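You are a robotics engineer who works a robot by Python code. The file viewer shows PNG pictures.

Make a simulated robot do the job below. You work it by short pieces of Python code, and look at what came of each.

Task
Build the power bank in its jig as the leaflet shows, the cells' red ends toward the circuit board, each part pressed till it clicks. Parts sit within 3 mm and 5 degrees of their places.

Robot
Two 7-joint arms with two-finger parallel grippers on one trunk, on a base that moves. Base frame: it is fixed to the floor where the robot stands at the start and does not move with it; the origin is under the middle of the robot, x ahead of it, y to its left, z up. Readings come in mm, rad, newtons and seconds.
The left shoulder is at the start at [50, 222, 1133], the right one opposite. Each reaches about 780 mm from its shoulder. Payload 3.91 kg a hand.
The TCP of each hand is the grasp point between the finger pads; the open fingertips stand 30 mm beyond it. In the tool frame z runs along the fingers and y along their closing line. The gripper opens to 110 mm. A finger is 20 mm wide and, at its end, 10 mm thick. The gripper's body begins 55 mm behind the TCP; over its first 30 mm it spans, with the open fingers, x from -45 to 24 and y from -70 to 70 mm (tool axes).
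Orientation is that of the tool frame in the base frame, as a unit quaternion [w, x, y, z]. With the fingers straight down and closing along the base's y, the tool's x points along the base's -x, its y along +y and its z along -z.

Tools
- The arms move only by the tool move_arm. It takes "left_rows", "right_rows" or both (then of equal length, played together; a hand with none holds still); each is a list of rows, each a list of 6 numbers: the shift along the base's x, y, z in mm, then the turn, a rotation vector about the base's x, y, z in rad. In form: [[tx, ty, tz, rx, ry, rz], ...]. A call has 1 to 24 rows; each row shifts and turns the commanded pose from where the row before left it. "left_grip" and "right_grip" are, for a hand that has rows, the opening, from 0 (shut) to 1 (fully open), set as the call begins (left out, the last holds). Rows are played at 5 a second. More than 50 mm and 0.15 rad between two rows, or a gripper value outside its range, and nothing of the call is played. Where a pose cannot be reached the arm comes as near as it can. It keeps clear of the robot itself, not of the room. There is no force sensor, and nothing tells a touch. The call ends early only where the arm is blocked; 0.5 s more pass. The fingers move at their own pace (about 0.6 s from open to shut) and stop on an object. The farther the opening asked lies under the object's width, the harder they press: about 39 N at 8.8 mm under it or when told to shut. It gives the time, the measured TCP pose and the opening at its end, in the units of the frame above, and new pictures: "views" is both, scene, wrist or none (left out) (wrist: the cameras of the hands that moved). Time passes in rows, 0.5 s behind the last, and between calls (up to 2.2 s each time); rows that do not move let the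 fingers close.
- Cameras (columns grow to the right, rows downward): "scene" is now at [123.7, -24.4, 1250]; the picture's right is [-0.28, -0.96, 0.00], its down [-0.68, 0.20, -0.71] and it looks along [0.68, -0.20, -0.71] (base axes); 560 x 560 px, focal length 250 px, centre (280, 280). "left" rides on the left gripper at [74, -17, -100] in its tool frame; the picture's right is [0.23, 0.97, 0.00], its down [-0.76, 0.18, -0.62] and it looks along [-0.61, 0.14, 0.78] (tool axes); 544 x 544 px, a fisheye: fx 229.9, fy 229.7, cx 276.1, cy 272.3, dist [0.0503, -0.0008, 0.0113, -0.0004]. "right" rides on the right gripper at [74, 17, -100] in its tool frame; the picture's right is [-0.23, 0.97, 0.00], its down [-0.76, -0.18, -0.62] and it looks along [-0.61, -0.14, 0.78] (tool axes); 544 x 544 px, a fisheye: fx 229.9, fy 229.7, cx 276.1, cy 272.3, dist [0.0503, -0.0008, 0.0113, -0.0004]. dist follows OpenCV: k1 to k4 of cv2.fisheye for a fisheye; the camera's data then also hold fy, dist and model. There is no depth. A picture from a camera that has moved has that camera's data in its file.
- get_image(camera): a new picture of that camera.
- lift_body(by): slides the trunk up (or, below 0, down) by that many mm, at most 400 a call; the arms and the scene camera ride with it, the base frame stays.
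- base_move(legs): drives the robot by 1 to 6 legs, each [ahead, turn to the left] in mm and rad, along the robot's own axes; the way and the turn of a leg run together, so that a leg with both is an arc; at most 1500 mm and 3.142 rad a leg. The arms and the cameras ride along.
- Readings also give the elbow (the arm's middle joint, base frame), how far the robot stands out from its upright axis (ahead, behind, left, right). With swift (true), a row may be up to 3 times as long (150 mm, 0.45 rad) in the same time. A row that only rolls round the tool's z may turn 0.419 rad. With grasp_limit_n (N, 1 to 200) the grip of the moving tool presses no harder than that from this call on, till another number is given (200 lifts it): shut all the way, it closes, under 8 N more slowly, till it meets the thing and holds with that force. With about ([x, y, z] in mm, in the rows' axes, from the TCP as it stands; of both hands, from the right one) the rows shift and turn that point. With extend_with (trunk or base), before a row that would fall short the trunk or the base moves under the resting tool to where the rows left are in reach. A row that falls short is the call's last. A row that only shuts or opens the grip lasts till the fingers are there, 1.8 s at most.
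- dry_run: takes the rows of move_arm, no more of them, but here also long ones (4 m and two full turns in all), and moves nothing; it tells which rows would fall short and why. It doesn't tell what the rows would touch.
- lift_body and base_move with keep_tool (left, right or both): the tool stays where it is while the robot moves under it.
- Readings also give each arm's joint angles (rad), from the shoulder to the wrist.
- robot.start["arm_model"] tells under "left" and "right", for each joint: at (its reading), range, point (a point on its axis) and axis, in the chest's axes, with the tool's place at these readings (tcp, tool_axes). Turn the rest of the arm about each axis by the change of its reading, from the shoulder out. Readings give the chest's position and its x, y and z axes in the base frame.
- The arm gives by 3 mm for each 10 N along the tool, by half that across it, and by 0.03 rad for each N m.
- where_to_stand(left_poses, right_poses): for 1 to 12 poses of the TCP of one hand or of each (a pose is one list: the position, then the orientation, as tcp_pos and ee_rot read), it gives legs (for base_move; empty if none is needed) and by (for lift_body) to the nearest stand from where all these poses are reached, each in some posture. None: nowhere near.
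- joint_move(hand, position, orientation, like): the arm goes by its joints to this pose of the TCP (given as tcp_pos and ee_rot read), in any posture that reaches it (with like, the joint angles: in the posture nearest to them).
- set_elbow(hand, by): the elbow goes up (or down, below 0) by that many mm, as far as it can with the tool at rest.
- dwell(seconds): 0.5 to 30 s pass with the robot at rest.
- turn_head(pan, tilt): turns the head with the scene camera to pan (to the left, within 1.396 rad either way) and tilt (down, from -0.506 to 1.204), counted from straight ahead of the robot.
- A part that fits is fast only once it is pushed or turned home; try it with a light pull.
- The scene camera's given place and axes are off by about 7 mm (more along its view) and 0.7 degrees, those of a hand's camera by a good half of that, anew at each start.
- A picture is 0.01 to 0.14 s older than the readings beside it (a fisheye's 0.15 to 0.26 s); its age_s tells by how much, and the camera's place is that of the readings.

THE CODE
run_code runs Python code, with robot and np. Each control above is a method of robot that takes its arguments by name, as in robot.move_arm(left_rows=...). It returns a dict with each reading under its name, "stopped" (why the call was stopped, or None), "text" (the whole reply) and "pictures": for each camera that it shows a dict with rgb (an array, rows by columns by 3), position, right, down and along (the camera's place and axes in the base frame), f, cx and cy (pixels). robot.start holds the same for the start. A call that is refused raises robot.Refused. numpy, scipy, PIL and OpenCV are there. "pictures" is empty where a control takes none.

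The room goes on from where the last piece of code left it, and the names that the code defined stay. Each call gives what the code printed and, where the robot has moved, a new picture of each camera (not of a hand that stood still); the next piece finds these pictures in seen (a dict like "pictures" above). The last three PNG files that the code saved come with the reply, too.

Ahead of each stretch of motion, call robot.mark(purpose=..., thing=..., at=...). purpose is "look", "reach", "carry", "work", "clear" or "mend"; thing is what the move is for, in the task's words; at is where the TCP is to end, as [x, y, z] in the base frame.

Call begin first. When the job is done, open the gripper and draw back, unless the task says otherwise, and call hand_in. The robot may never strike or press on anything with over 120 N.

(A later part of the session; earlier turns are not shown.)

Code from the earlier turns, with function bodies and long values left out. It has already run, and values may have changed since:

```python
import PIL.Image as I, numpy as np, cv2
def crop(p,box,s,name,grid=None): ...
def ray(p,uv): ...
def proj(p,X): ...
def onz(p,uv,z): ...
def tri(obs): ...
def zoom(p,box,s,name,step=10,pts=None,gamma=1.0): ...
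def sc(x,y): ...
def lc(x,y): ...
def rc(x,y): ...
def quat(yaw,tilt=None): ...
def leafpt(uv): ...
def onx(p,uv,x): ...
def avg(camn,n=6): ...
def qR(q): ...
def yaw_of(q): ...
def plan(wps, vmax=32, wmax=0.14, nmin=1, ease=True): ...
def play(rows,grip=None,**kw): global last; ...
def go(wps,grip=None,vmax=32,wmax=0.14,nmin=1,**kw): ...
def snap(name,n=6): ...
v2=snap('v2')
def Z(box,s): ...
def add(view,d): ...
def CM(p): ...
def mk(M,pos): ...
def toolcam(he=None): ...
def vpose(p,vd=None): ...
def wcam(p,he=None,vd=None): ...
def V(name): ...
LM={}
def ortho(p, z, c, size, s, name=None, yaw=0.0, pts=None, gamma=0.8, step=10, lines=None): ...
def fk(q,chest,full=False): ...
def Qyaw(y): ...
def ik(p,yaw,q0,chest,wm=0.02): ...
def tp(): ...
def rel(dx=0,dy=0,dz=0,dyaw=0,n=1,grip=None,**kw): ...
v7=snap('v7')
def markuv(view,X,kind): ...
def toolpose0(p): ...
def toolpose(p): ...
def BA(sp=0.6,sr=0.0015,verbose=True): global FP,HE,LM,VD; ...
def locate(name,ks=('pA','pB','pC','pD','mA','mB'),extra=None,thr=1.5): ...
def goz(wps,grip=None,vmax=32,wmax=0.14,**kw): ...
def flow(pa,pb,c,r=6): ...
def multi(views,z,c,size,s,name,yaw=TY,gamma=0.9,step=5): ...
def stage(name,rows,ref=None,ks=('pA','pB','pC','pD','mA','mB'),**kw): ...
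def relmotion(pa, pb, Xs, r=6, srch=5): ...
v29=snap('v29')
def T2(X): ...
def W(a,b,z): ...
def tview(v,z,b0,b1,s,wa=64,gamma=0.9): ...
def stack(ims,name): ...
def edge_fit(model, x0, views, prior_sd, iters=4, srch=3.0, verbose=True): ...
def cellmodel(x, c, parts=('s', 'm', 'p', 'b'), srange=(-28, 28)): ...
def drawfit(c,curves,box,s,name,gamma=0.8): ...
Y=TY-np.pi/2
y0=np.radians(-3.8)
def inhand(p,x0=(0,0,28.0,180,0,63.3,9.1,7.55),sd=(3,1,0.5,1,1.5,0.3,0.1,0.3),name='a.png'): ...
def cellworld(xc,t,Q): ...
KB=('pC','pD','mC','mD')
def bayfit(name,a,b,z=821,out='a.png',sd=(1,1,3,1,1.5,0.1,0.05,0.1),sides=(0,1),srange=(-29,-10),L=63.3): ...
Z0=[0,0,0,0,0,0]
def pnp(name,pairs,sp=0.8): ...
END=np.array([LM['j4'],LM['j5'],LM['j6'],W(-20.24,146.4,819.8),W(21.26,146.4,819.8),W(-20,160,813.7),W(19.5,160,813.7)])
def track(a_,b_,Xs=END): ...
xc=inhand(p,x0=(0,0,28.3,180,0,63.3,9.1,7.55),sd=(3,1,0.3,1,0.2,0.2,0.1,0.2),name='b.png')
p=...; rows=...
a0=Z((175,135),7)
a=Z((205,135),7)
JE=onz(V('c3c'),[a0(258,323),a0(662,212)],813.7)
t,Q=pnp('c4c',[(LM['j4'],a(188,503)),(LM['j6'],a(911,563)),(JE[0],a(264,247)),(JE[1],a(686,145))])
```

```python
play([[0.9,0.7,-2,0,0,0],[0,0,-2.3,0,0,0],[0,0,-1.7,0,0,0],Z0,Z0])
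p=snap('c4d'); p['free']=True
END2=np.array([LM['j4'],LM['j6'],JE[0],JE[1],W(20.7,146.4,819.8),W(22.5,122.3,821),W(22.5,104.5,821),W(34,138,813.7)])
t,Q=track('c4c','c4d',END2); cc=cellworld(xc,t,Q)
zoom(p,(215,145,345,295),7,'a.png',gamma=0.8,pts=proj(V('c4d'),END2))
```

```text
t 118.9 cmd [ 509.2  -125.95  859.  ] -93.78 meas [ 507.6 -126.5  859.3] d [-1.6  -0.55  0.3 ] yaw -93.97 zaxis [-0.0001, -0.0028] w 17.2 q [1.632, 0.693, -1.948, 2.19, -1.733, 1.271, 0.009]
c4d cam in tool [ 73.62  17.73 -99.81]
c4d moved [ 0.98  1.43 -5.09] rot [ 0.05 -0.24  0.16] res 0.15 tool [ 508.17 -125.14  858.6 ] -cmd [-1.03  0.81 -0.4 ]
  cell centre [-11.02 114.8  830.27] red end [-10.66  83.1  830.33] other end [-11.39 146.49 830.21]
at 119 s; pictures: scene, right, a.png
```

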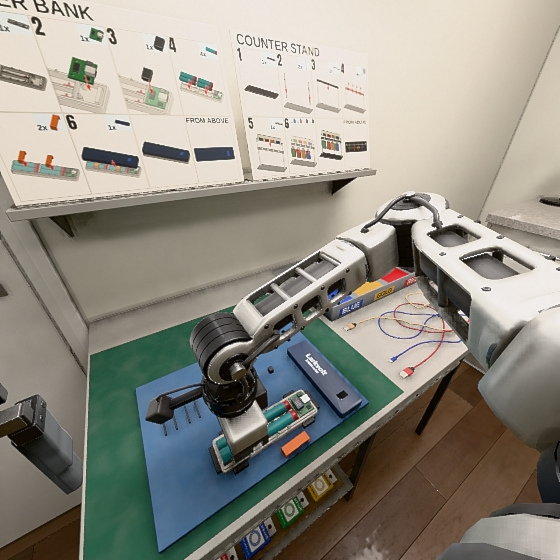

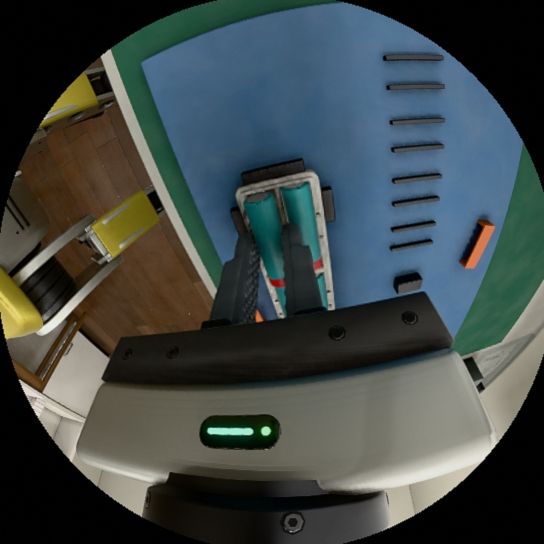

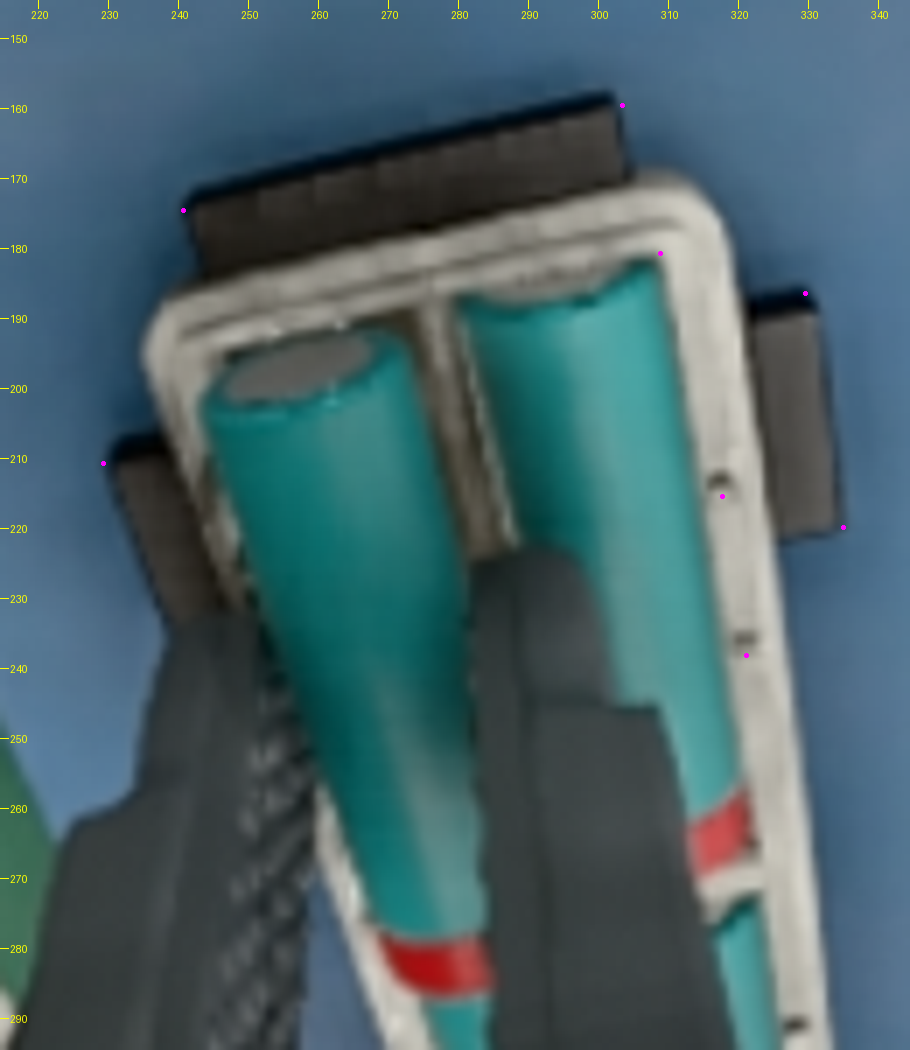

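```python
play([[0,-0.9,-1.4,0,0,0],Z0,Z0])
p=snap('c4e'); p['free']=True
t,Q=track('c4c','c4e',END2); cc=cellworld(xc,t,Q)
zoom(p,(215,145,345,295),7,'a.png',gamma=0.8,pts=proj(V('c4e'),END2))
if abs(cc[1]-114.1)<0.35 and abs(cc[0]+11.0)<0.6:
    play([Z0,Z0,[0,0,5,0,0,0],[0,0,5.5,0,0,0],Z0,Z0],grip=0.24)
    p=snap('c4f'); p['free']=True; track('c4c','c4f',END2)
    x=bayfit('c4f',-11.0,114.1,z=824.4,sd=(1,0.5,2,1,1.5,0.1,0.05,0.1),out='b.png')
```

```text
t 119.6 cmd [ 509.2  -126.85  857.6 ] -93.78 meas [ 507.5 -126.6  858.8] d [-1.7   0.25  1.2 ] yaw -93.81 zaxis [0.0043, 0.0013] w 17.2 q [1.63, 0.695, -1.948, 2.194, -1.74, 1.269, 0.01]
c4e cam in tool [  73.17   17.71 -100.01]
c4e moved [ 1.12  1.46 -5.67] rot [ 0.3  -0.27  0.09] res 0.1 tool [ 508.28 -125.27  858.02] -cmd [-0.92  1.58  0.42]
  cell centre [-10.9  114.8  829.69] red end [-10.57  83.1  829.61] other end [-11.23 146.5  829.77]
at 120 s; pictures: scene, a.png
```

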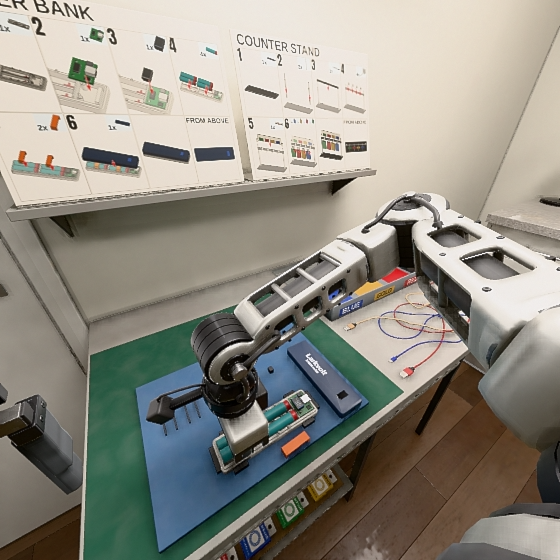

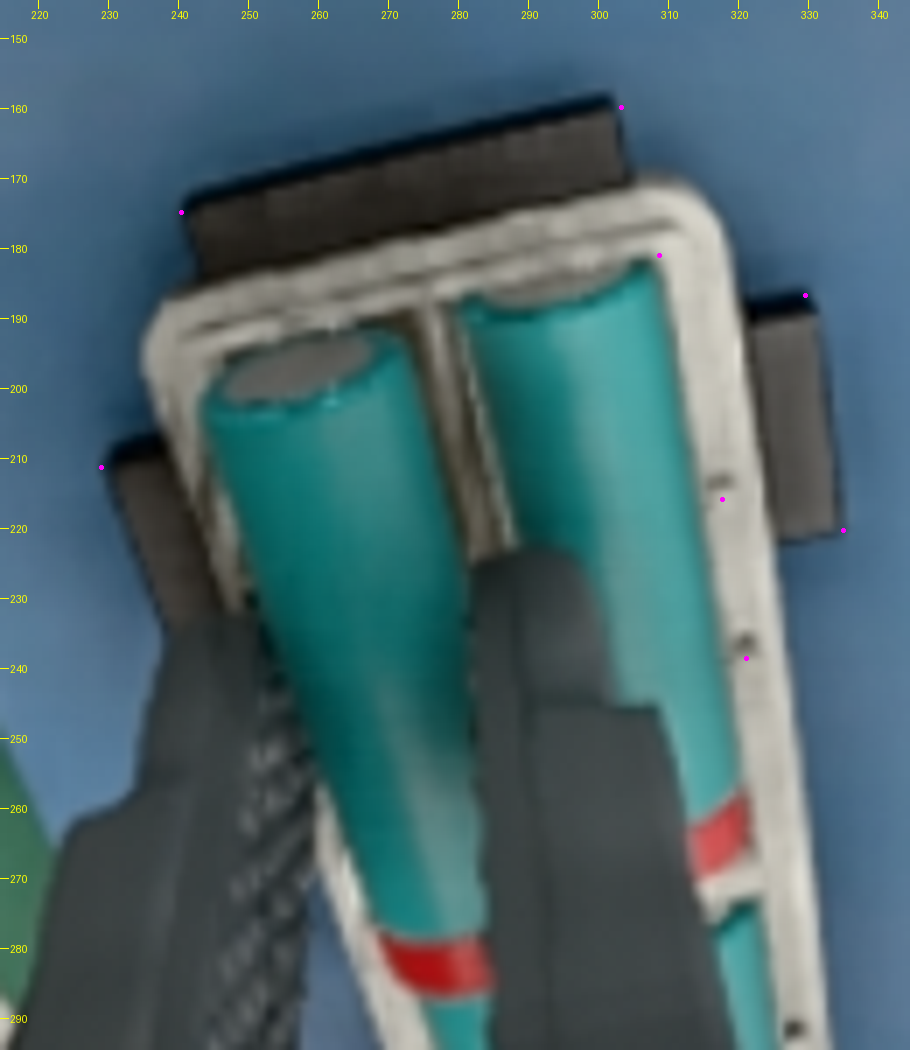

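```python
play([[0,0,1.4,0,0,0],Z0,Z0])
p=snap('c4e'); p['free']=True
t,Q=track('c4c','c4e',END2); cc=cellworld(xc,t,Q)
zoom(p,(215,145,345,295),7,'a.png',gamma=0.8,pts=proj(V('c4e'),END2))
if abs(cc[1]-114.1)<0.4 and abs(cc[0]+11.0)<0.6:
    play([Z0,Z0,[0,0,4,0,0,0],[0,0,5,0,0,0],Z0,Z0],grip=0.24)
    p=snap('c4f'); p['free']=True; track('c4c','c4f',END2)
    x=bayfit('c4f',-11.0,114.1,z=824.4,sd=(1,0.5,2,1,1.5,0.1,0.05,0.1),out='b.png')
```

```text
t 120.3 cmd [ 509.2  -126.85  859.  ] -93.78 meas [ 506.6 -126.3  858.6] d [-2.6   0.55 -0.4 ] yaw -93.81 zaxis [0.0014, -0.0015] w 17.2 q [1.63, 0.695, -1.948, 2.19, -1.735, 1.271, 0.007]
c4e cam in tool [ 72.16  18.78 -99.67]
c4e moved [ 0.76  0.83 -6.13] rot [-0.39 -0.35  0.15] res 0.23 tool [ 507.88 -125.48  857.56] -cmd [-1.32  1.37 -1.44]
  cell centre [-11.22 114.23 829.24] red end [-10.86  82.53 829.54] other end [-11.58 145.92 828.94]
t 122.1 cmd [ 509.2  -126.85  868.  ] -93.78 meas [ 505.6 -126.3  867.9] d [-3.6   0.55 -0.1 ] yaw -93.81 zaxis [0.0042, -0.0016] w 27.3 q [1.648, 0.702, -1.934, 2.204, -1.716, 1.285, 0.009]
c4f cam in tool [  72.51   19.65 -100.91]
c4f moved [0.23 0.83 2.96] rot [-0.2  -0.94  0.15] res 0.16 tool [ 506.99 -125.6   866.64] -cmd [-2.21  1.25 -1.36]
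  fit [ 507.94 -127.04  825.55  -93.81    1.47   63.3     8.95    7.65] n 77 med|r| 0.11
  in tray [-11.34 113.84 825.55] yaw -0.04 pitch 1.47
at 122 s; pictures: scene, right, a.png, b.png
```

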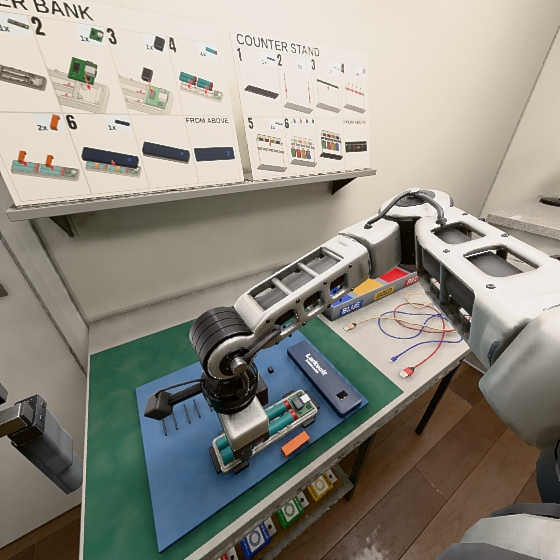

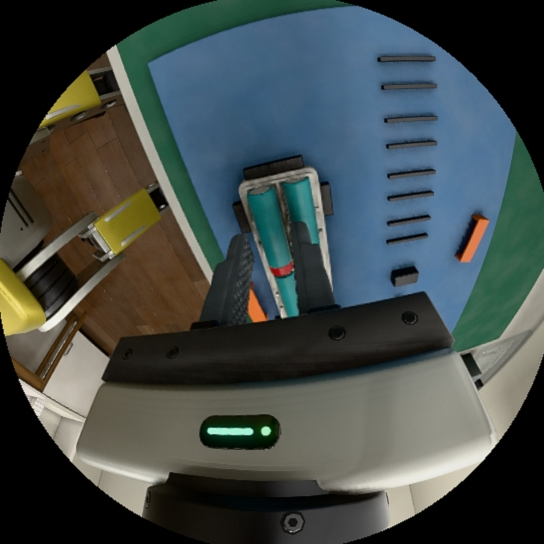

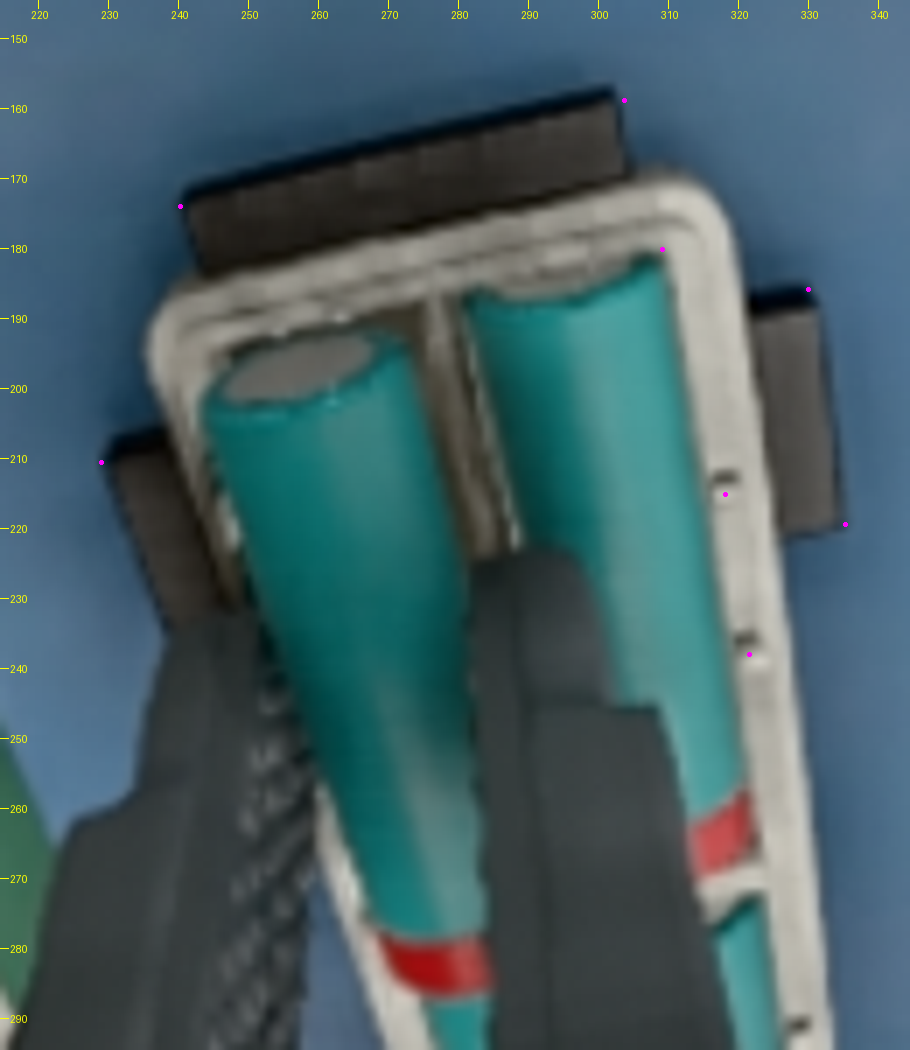

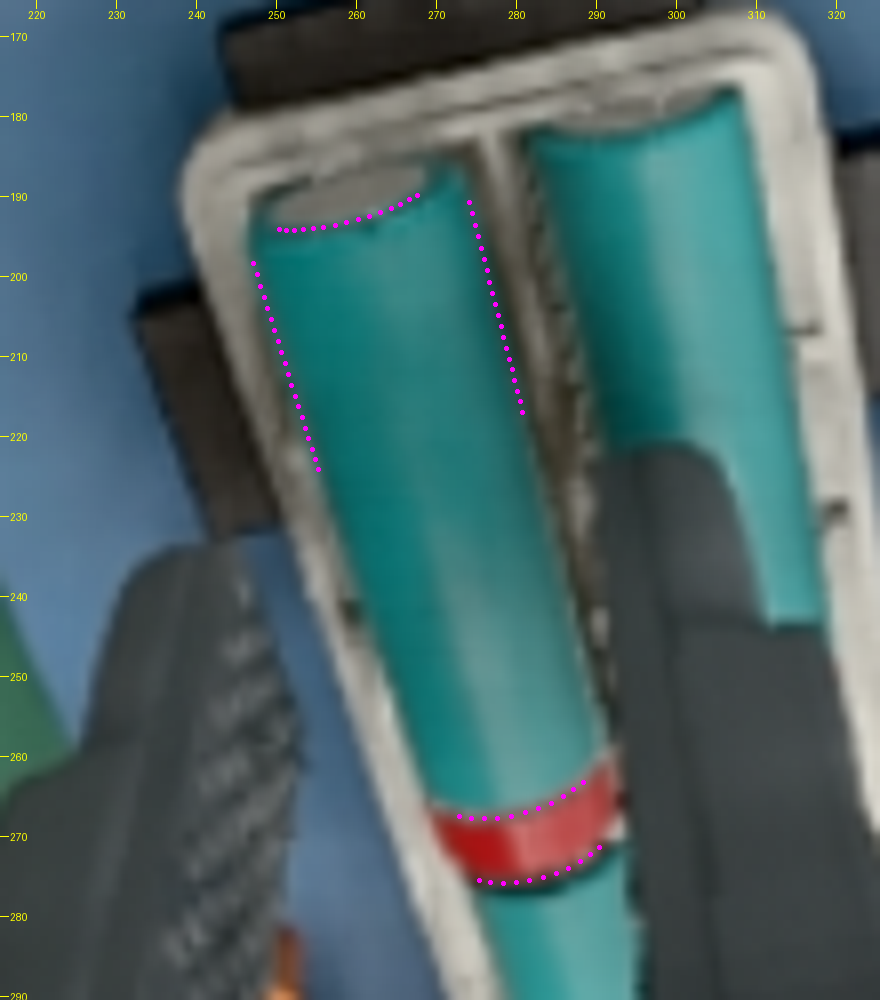

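```python
robot.mark(purpose="work",thing="fourth cell",at=[509.6,-127,857.5])
play([[0.3,0,1,0,0,0],[0.2,0,-2,0,0,0],[0,0,-3,0,0,0],[0,0,-3,0,0,0],Z0],grip=0.0)
p=snap('c4g',4); p['free']=False; track('c4c','c4g',END2)
for nm,dz in (('c4h',-3.2),('c4i',-7)):
    play([[0,0,dz/3,0,0,0]]*3+[Z0]); p=snap(nm,4); track('c4d',nm,END2)
zoom(p,(215,145,345,295),7,'a.png',gamma=0.8)
```

```text
t 123.8 cmd [ 509.7  -126.85  861.  ] -93.78 meas [ 507.2 -125.   861.8] d [-2.5   1.85  0.8 ] yaw -93.73 zaxis [-0.0027, 0.0029] w 0.3 q [1.632, 0.698, -1.937, 2.19, -1.724, 1.276, 0.0]
c4g cam in tool [  71.19   19.24 -100.66]
c4g moved [ 1.31  1.49 -2.39] rot [-0.24 -0.7   0.23] res 0.12 tool [ 508.22 -124.91  861.3 ] -cmd [-1.48  1.94  0.3 ]
t 124.8 cmd [ 509.7  -126.85  857.8 ] -93.78 meas [ 507.5 -125.8  859.5] d [-2.2   1.05  1.7 ] yaw -93.65 zaxis [0.0029, 0.0027] w 0.3 q [1.628, 0.696, -1.941, 2.19, -1.735, 1.274, 0.003]
c4h cam in tool [  71.75   17.77 -100.94]
c4h moved [0.95 0.01 0.92] rot [ 0.33 -1.14  0.28] res 0.15 tool [ 508.43 -125.34  859.5 ] -cmd [-1.28  1.51  1.7 ]
t 125.8 cmd [ 509.7  -126.85  850.8 ] -93.78 meas [ 507.9 -126.   858.3] d [-1.8   0.85  7.5 ] yaw -93.73 zaxis [0.0057, 0.0026] w 0.3 q [1.623, 0.696, -1.943, 2.189, -1.744, 1.272, 0.005]
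c4i cam in tool [  72.66   17.49 -100.79]
c4i moved [ 0.81  0.02 -0.57] rot [ 0.   -0.62  0.09] res 0.18 tool [ 508.61 -125.12  858.02] -cmd [-1.1   1.73  7.22]
at 126 s; pictures: scene, right, a.png
```

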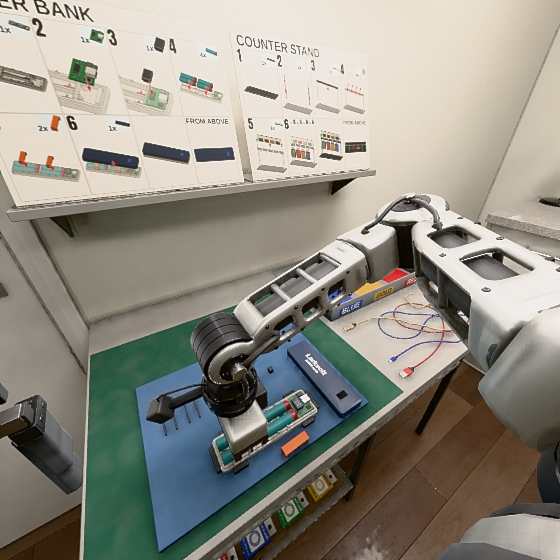

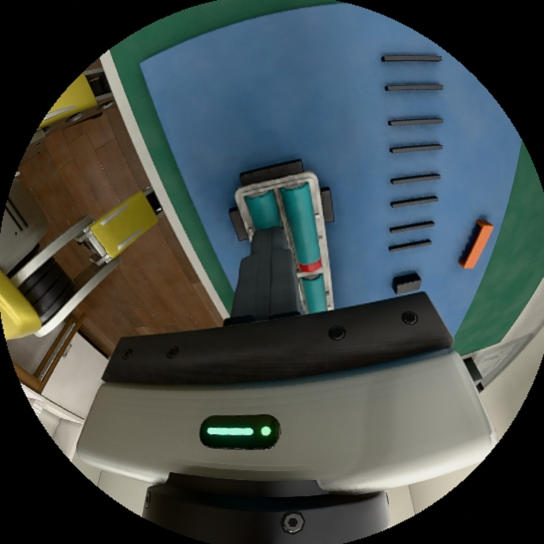

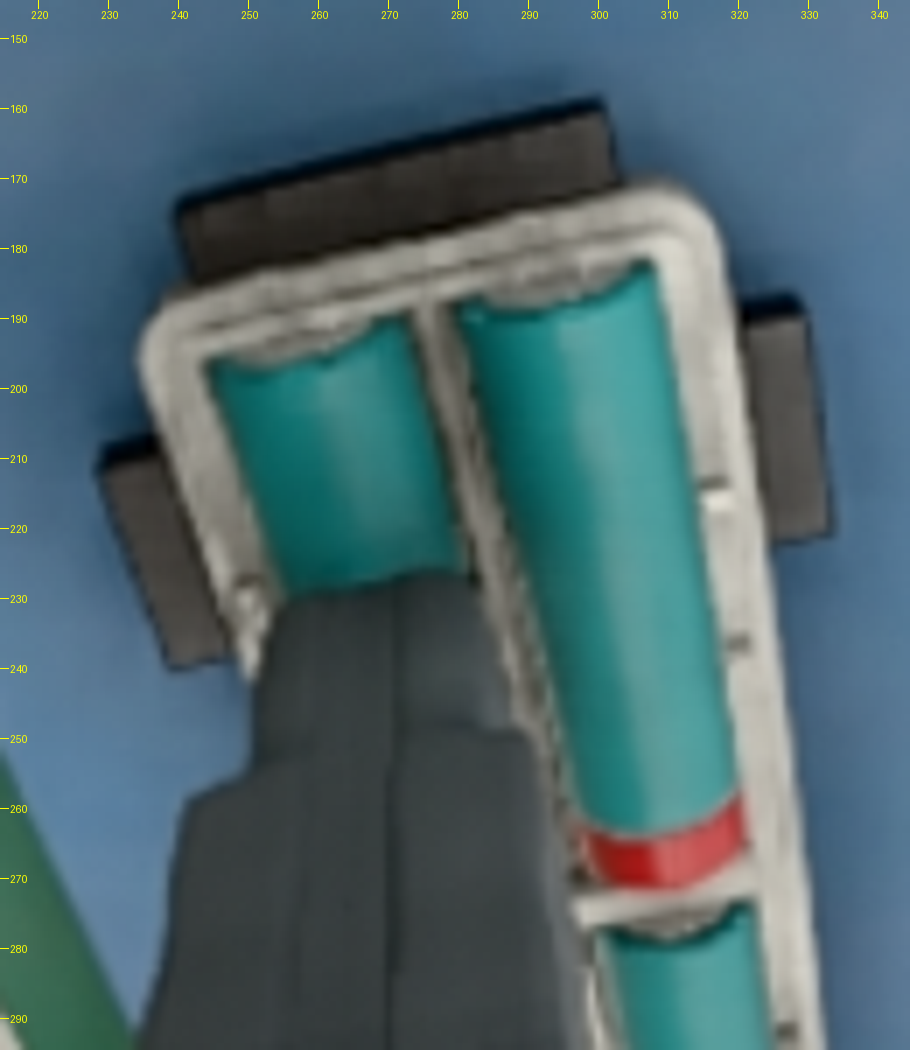

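```python
tg=W(-11.2,42,856.6)+[0.8,0,0]
robot.mark(purpose="work",thing="second cell, check that it is fast",at=[float(x) for x in tg])
rows,_=plan([[509.7,-126.85,866,Y],[tg[0],tg[1],865,Y]],vmax=24)
play(rows+[[0,0,-5,0,0,0],[0,0,-3.4,0,0,0],Z0,Z0])
pa=snap('k1')
play([[1.1,-0.07,0,0,0,0],[1.1,-0.07,0,0,0,0],Z0,Z0])
pb=snap('k2')
pts=dict(c2L=(246,199),c2R=(272,192),c2side=(277,215),c1L=(282,190),c1R=(306,184),c1red=(299,266),wallL=(240,188),wallR=(307,176),nub=(317,214),jig=(338,262),rail=(392,160))
print({k:flow(pa,pb,c,r=4).tolist() for k,c in pts.items()})
zoom(pa,(225,165,335,285),8,'a.png',gamma=0.8); zoom(pb,(225,165,335,285),8,'b.png',gamma=0.8)
```

```text
t 127.7 cmd [ 504.14 -198.73  856.6 ] -93.78 meas [ 501.3 -199.   860. ] d [-2.84 -0.27  3.4 ] yaw -93.73 zaxis [0.0015, 0.0014] w 0.3 q [1.676, 0.976, -2.007, 2.271, -1.756, 1.267, -0.195]
k1 cam in tool [ 72.76  18.05 -99.07]
t 128.6 cmd [ 506.34 -198.87  856.6 ] -93.78 meas [ 503.3 -198.5  858.5] d [-3.04  0.37  1.9 ] yaw -93.65 zaxis [0.0, 0.0] w 0.3 q [1.676, 0.972, -2.005, 2.262, -1.751, 1.265, -0.202]
k2 cam in tool [  71.98   17.86 -101.2 ]
{'c2L': [-2.06, 0.97], 'c2R': [-2.78, 2.61], 'c2side': [-1.14, 1.39], 'c1L': [-0.89, 6.63], 'c1R': [-2.53, 2.01], 'c1red': [-1.47, 1.59], 'wallL': [-0.95, 1.19], 'wallR': [-2.38, 1.66], 'nub': [-2.14, 1.41], 'jig': [-2.01, 1.08], 'rail': [-1.81, 1.23]}
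at 129 s; pictures: scene, right, a.png, b.png
```

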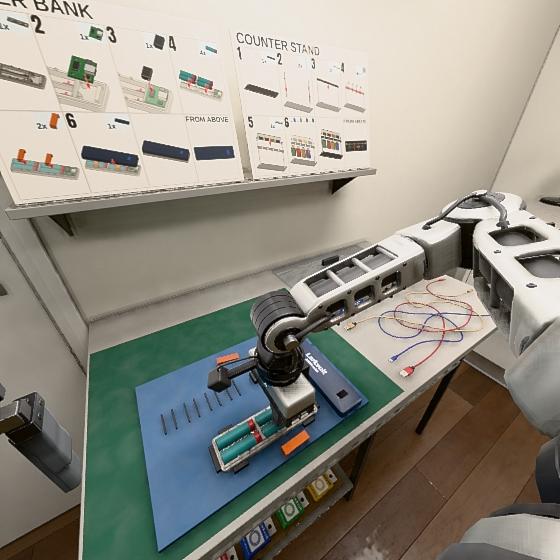

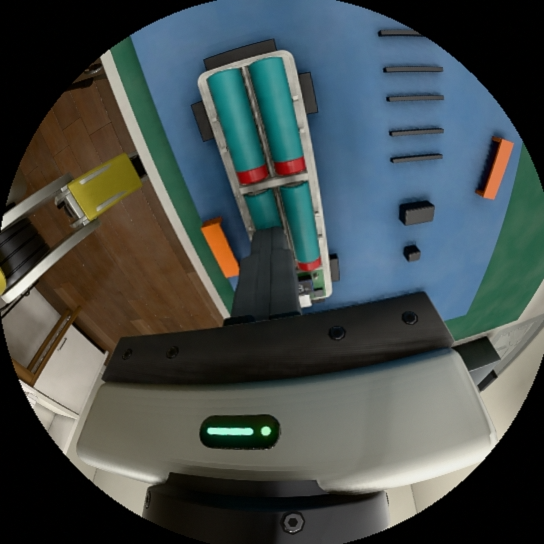

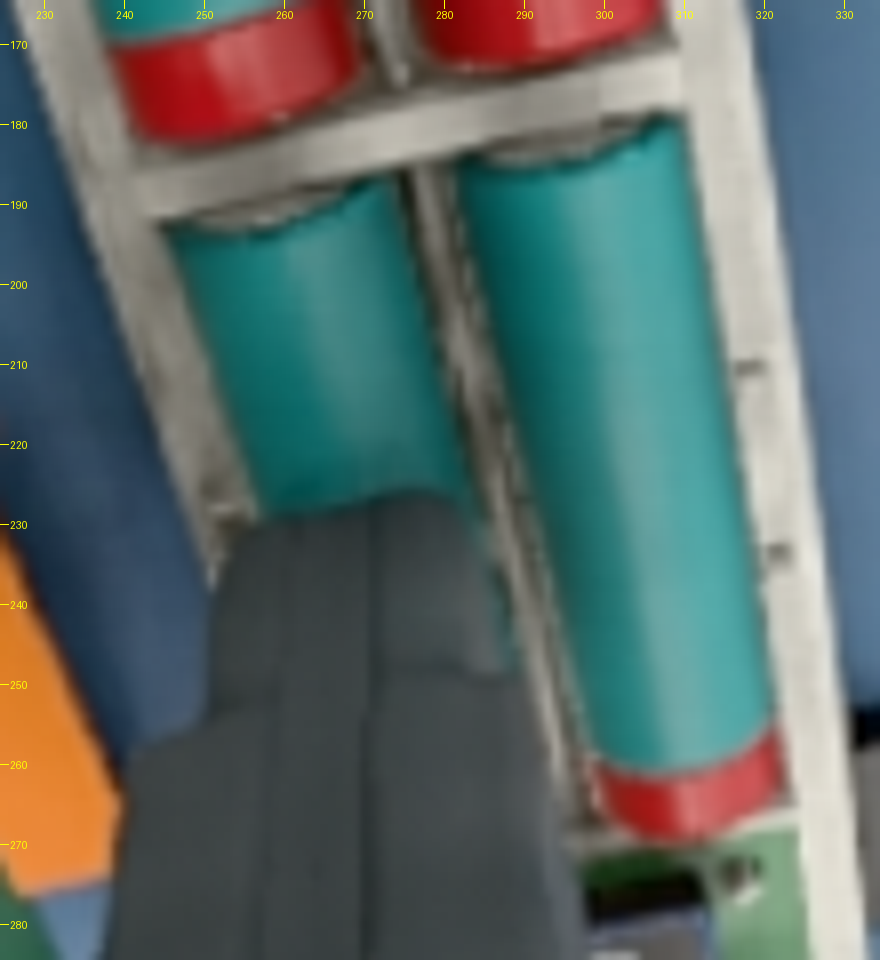

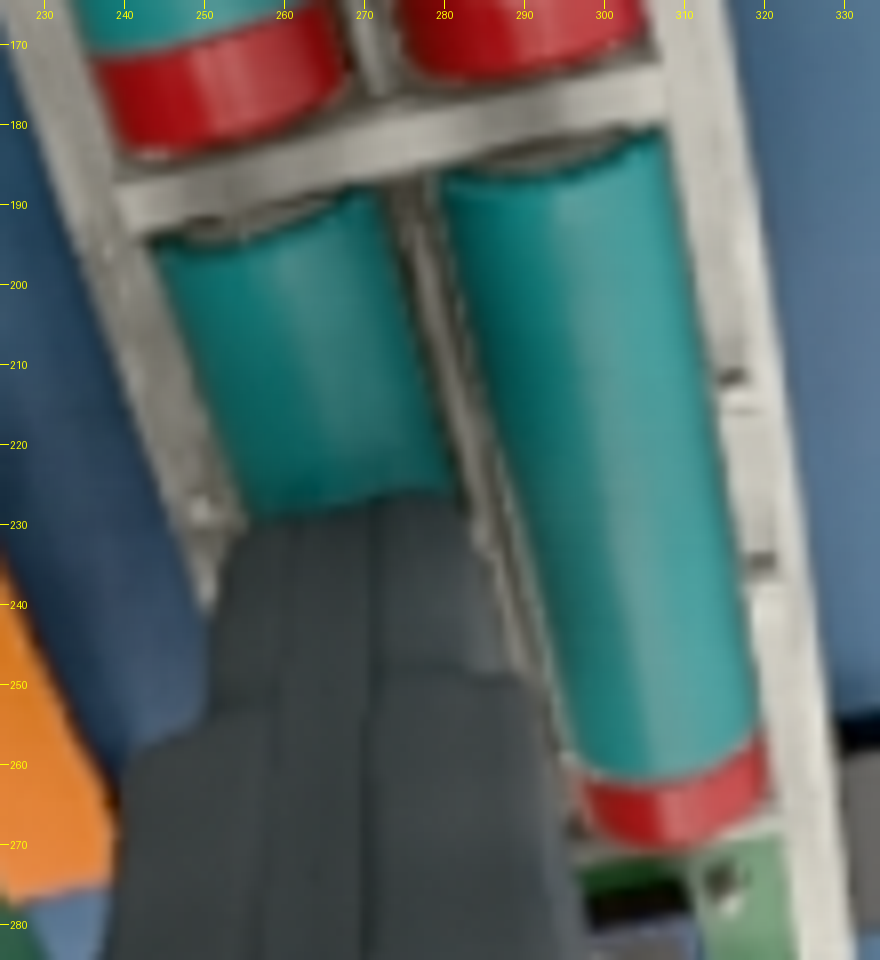

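```python
locate('c2j',KB)
zoom(v29,(165,148,230,228),14,'a.png',step=5)
zoom(v7,(342,172,442,232),13,'b.png',step=5)
zoom(v2,(255,62,345,112),14,'c.png',step=5)
```

```text
c2j tool [ 503.23 -198.09  873.13] -cmd [-1.21 -0.91 -1.67] yaw -93.79 tilt [-0.0, 0.0006] res {'pC': [-0.0, -0.2], 'pD': [0.3, -0.2], 'mC': [-0.1, 0.1], 'mD': [-0.0, 0.2]}
at 129 s; pictures: a.png, b.png, c.png
```

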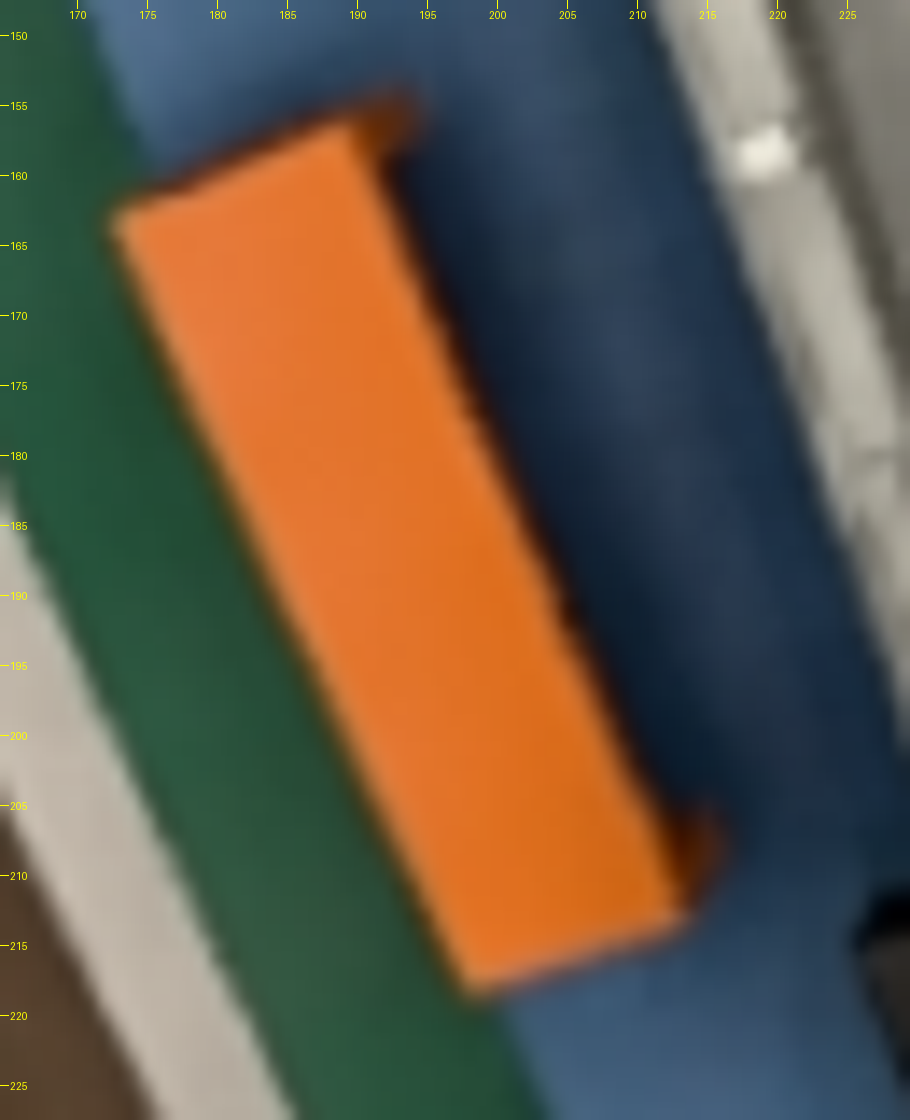

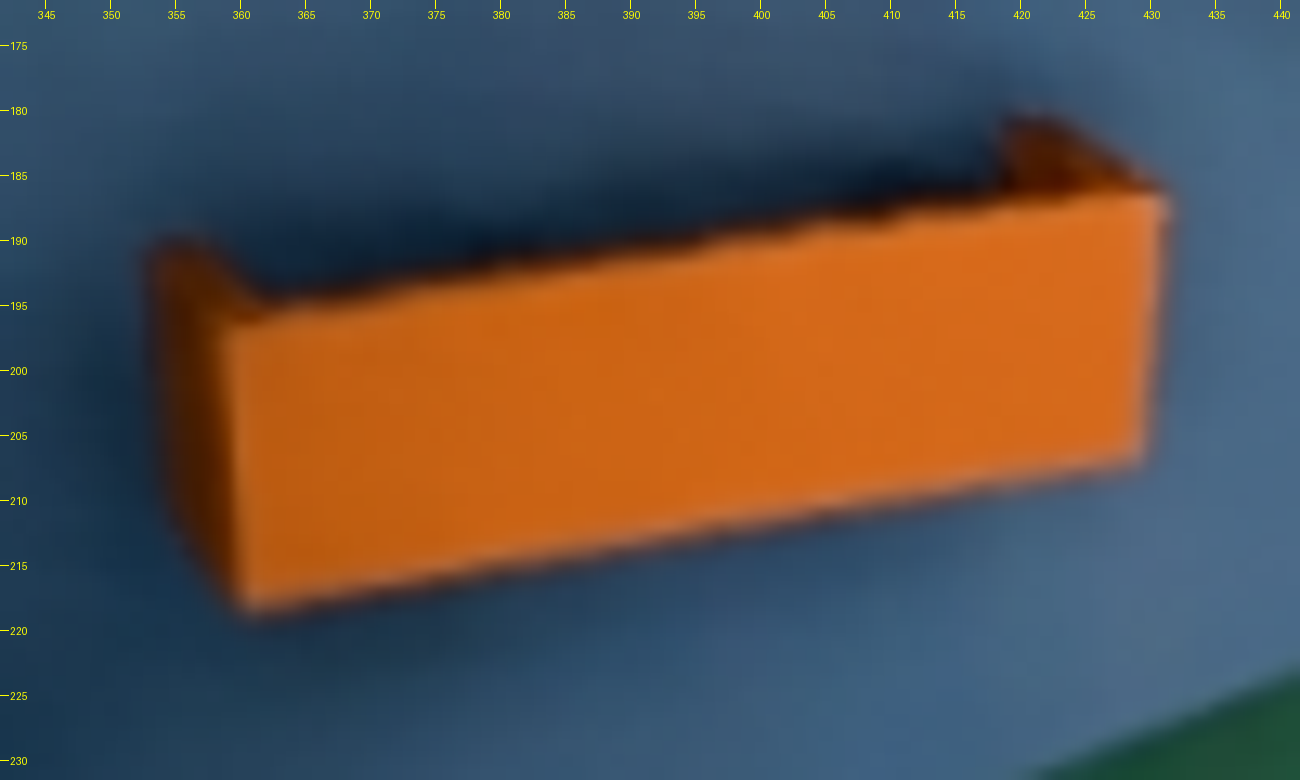

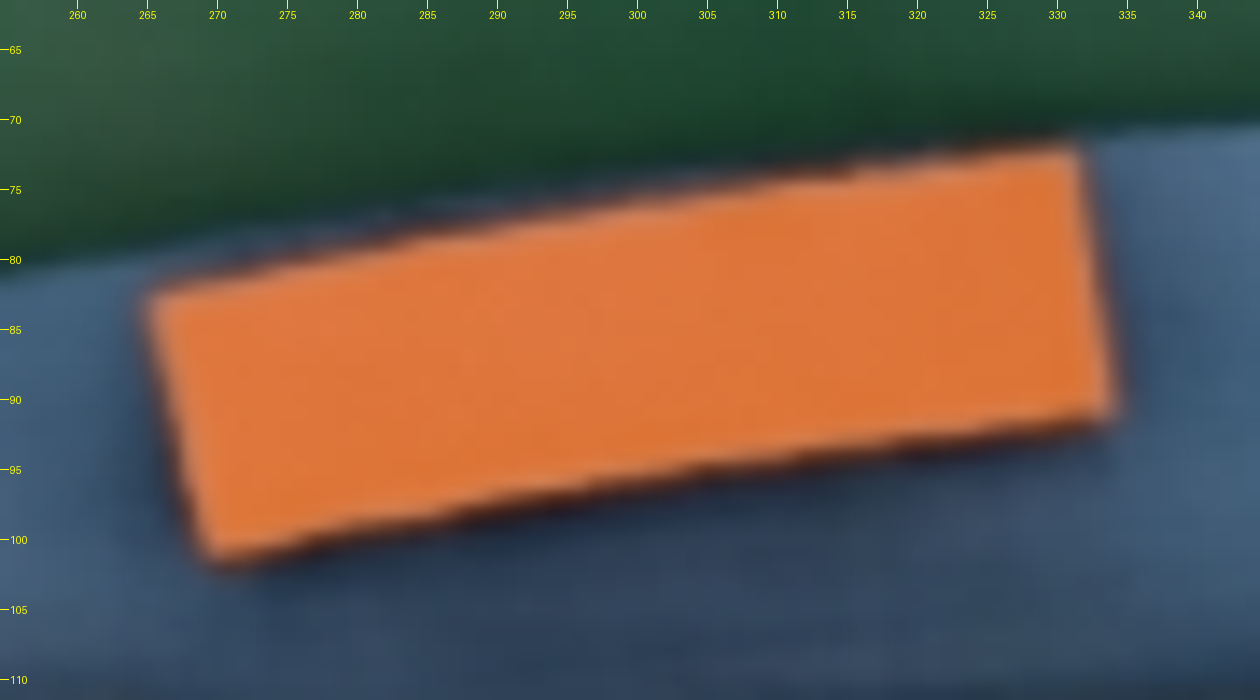

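```python
a=Z((165,148),14);b=Z((342,172),13);c=Z((255,62),14)
N=[tri([(V('v29'),a(*u)),(V('v2'),c(*v))]) for u,v in (((103,212),(1080,142)),((352,117),(1121,421)),((692,922),(205,569)),((468,1003),(141,293)))]
for x in N: print(x)
print('foot',onz(V('v29'),[a(410,88),a(730,850),a(712,800)],808))
def rectmodel(x,c):
    y=np.radians(x[3]); u=np.array([np.cos(y),np.sin(y),0]); v=np.array([-np.sin(y),np.cos(y),0]); C=x[:3]; w,l=x[4]/2,x[5]/2
    s=np.linspace(-0.85,0.85,16)[:,None]; s2=np.linspace(-0.75,0.75,8)[:,None]
    return [C+w*u+s*l*v,C-w*u+s*l*v,C+l*v+s2*w*u,C-l*v+s2*w*u]
cn=np.mean([x[0] for x in N],0)
CLN=edge_fit(rectmodel,list(cn)+[0,14.2,47],[V('v29'),V('v2'),V('v13'),V('v8')],[3,3,3,3,1,1],srch=2)
F=onz(V('v7'),[b(218,328),b(1172,190),b(1147,465),b(243,618)],CLN[2]); print(F,F.mean(0))
print('feet',onz(V('v7'),[b(138,238),b(1060,112)],808))
CLF=edge_fit(rectmodel,list(F.mean(0))+[-15,CLN[4],CLN[5]],[V('v7'),V('v5'),V('c2a'),V('c1f')],[3,3,1,3,0.3,0.3],srch=3)
ortho(V('v2'),813.7,(475,-205),(70,110),10,'a.png',step=5)
```

```text
(array([ 458.37, -179.21,  819.28]), [array([0.1, 0. ]), array([ 0.1, -0.1])])
(array([ 473.04, -180.01,  819.9 ]), [array([-0.1, -0. ]), array([-0.1,  0.1])])
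(array([ 471.53, -226.8 ,  820.  ]), [array([0.3, 0.1]), array([ 0.2, -0.3])])
(array([ 457.15, -226.63,  820.23]), [array([-0., -0.]), array([-0.,  0.])])
foot [[ 472.02 -180.38  808.  ]
 [ 470.54 -227.21  808.  ]
 [ 470.84 -223.99  808.  ]]
  fit [ 464.81 -203.09  818.95   -1.71   14.32   47.09] n 192 med|r| 0.19
[[ 673.71 -209.54  818.95]
 [ 687.36 -164.05  818.95]
 [ 700.78 -168.01  818.95]
 [ 687.47 -213.28  818.95]] [ 687.33 -188.72  818.95]
feet [[ 673.21 -209.7   808.  ]
 [ 687.39 -163.47  808.  ]]
  fit [ 687.29 -188.83  818.38  -16.34   14.22   47.22] n 192 med|r| 0.17
at 129 s; pictures: a.png
```

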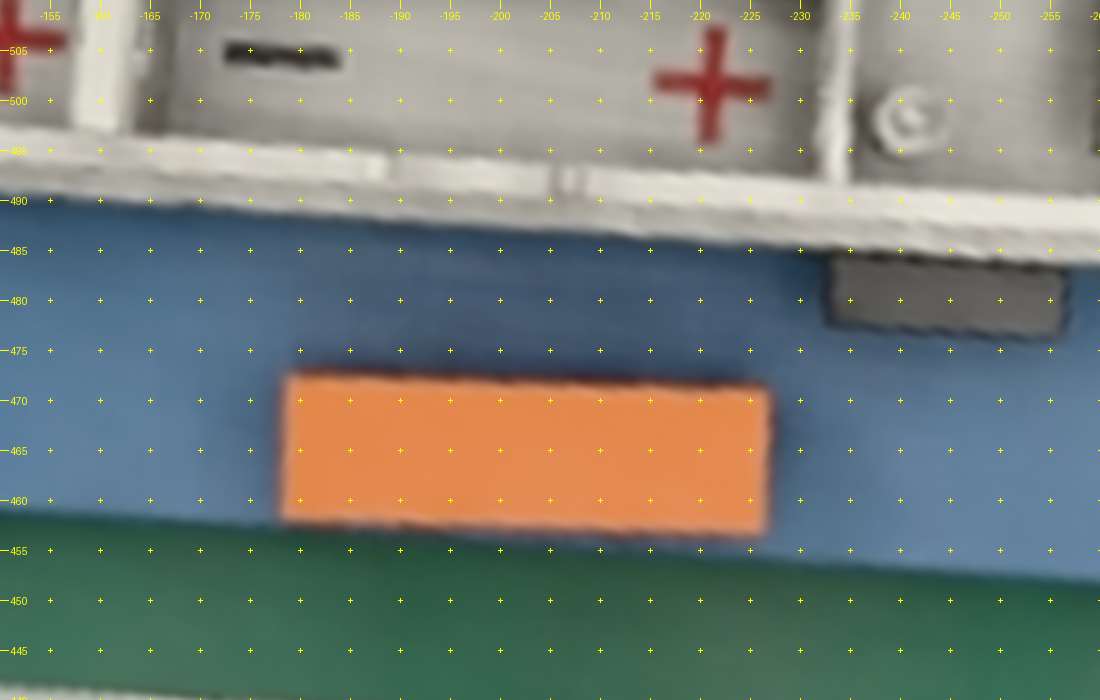

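```python
ps=avg('scene',6); pr=avg('right',4)
I.fromarray(ps['rgb'].clip(0,255).astype(np.uint8)).resize((1120,1120),I.LANCZOS).save('s.png')
I.fromarray(pr['rgb'].clip(0,255).astype(np.uint8)).resize((1088,1088),I.LANCZOS).save('r.png')
```

```text
(p, box, s, name, step=10, pts=None, gamma=1.0)
at 129 s; pictures: s.png, r.png
```

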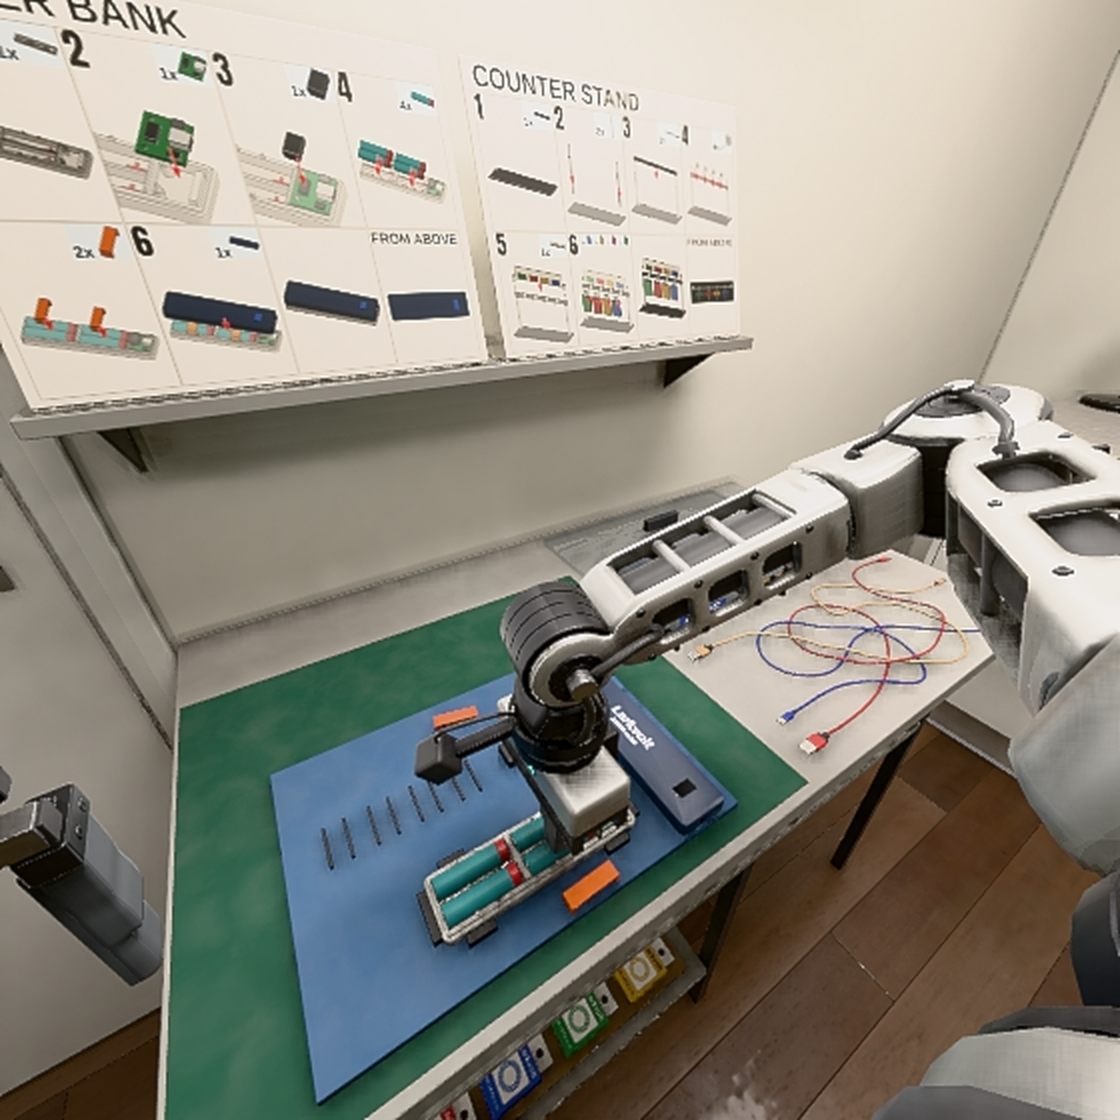

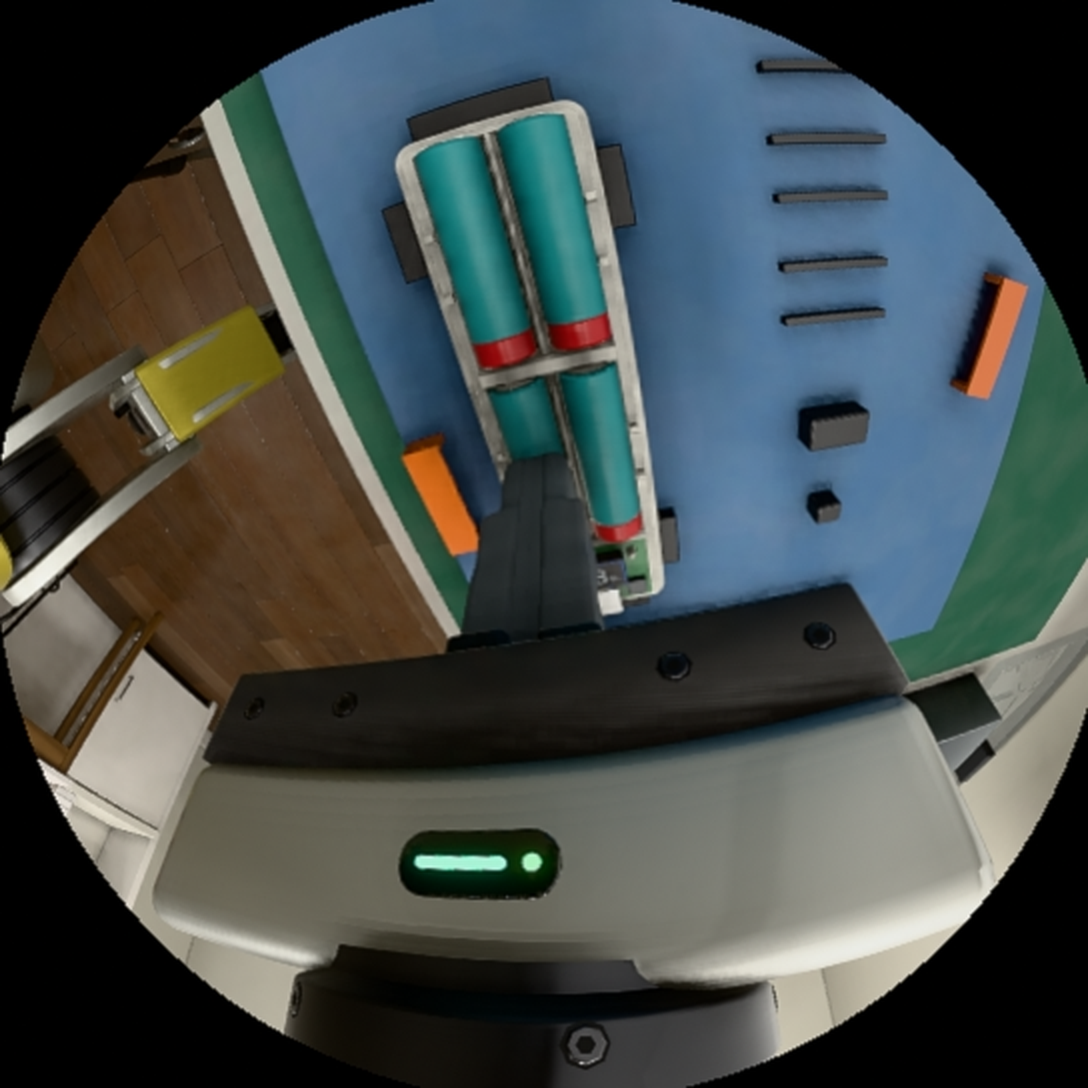

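```python
ps=avg('scene',12)
zoom(ps,(0,105,150,200),8,'a.png')
zoom(pr,(465,125,525,210),10,'b.png')
zoom(V('c2j'),(180,40,360,320),4,'c.png')
```

```text
at 129 s; pictures: a.png, b.png, c.png
```

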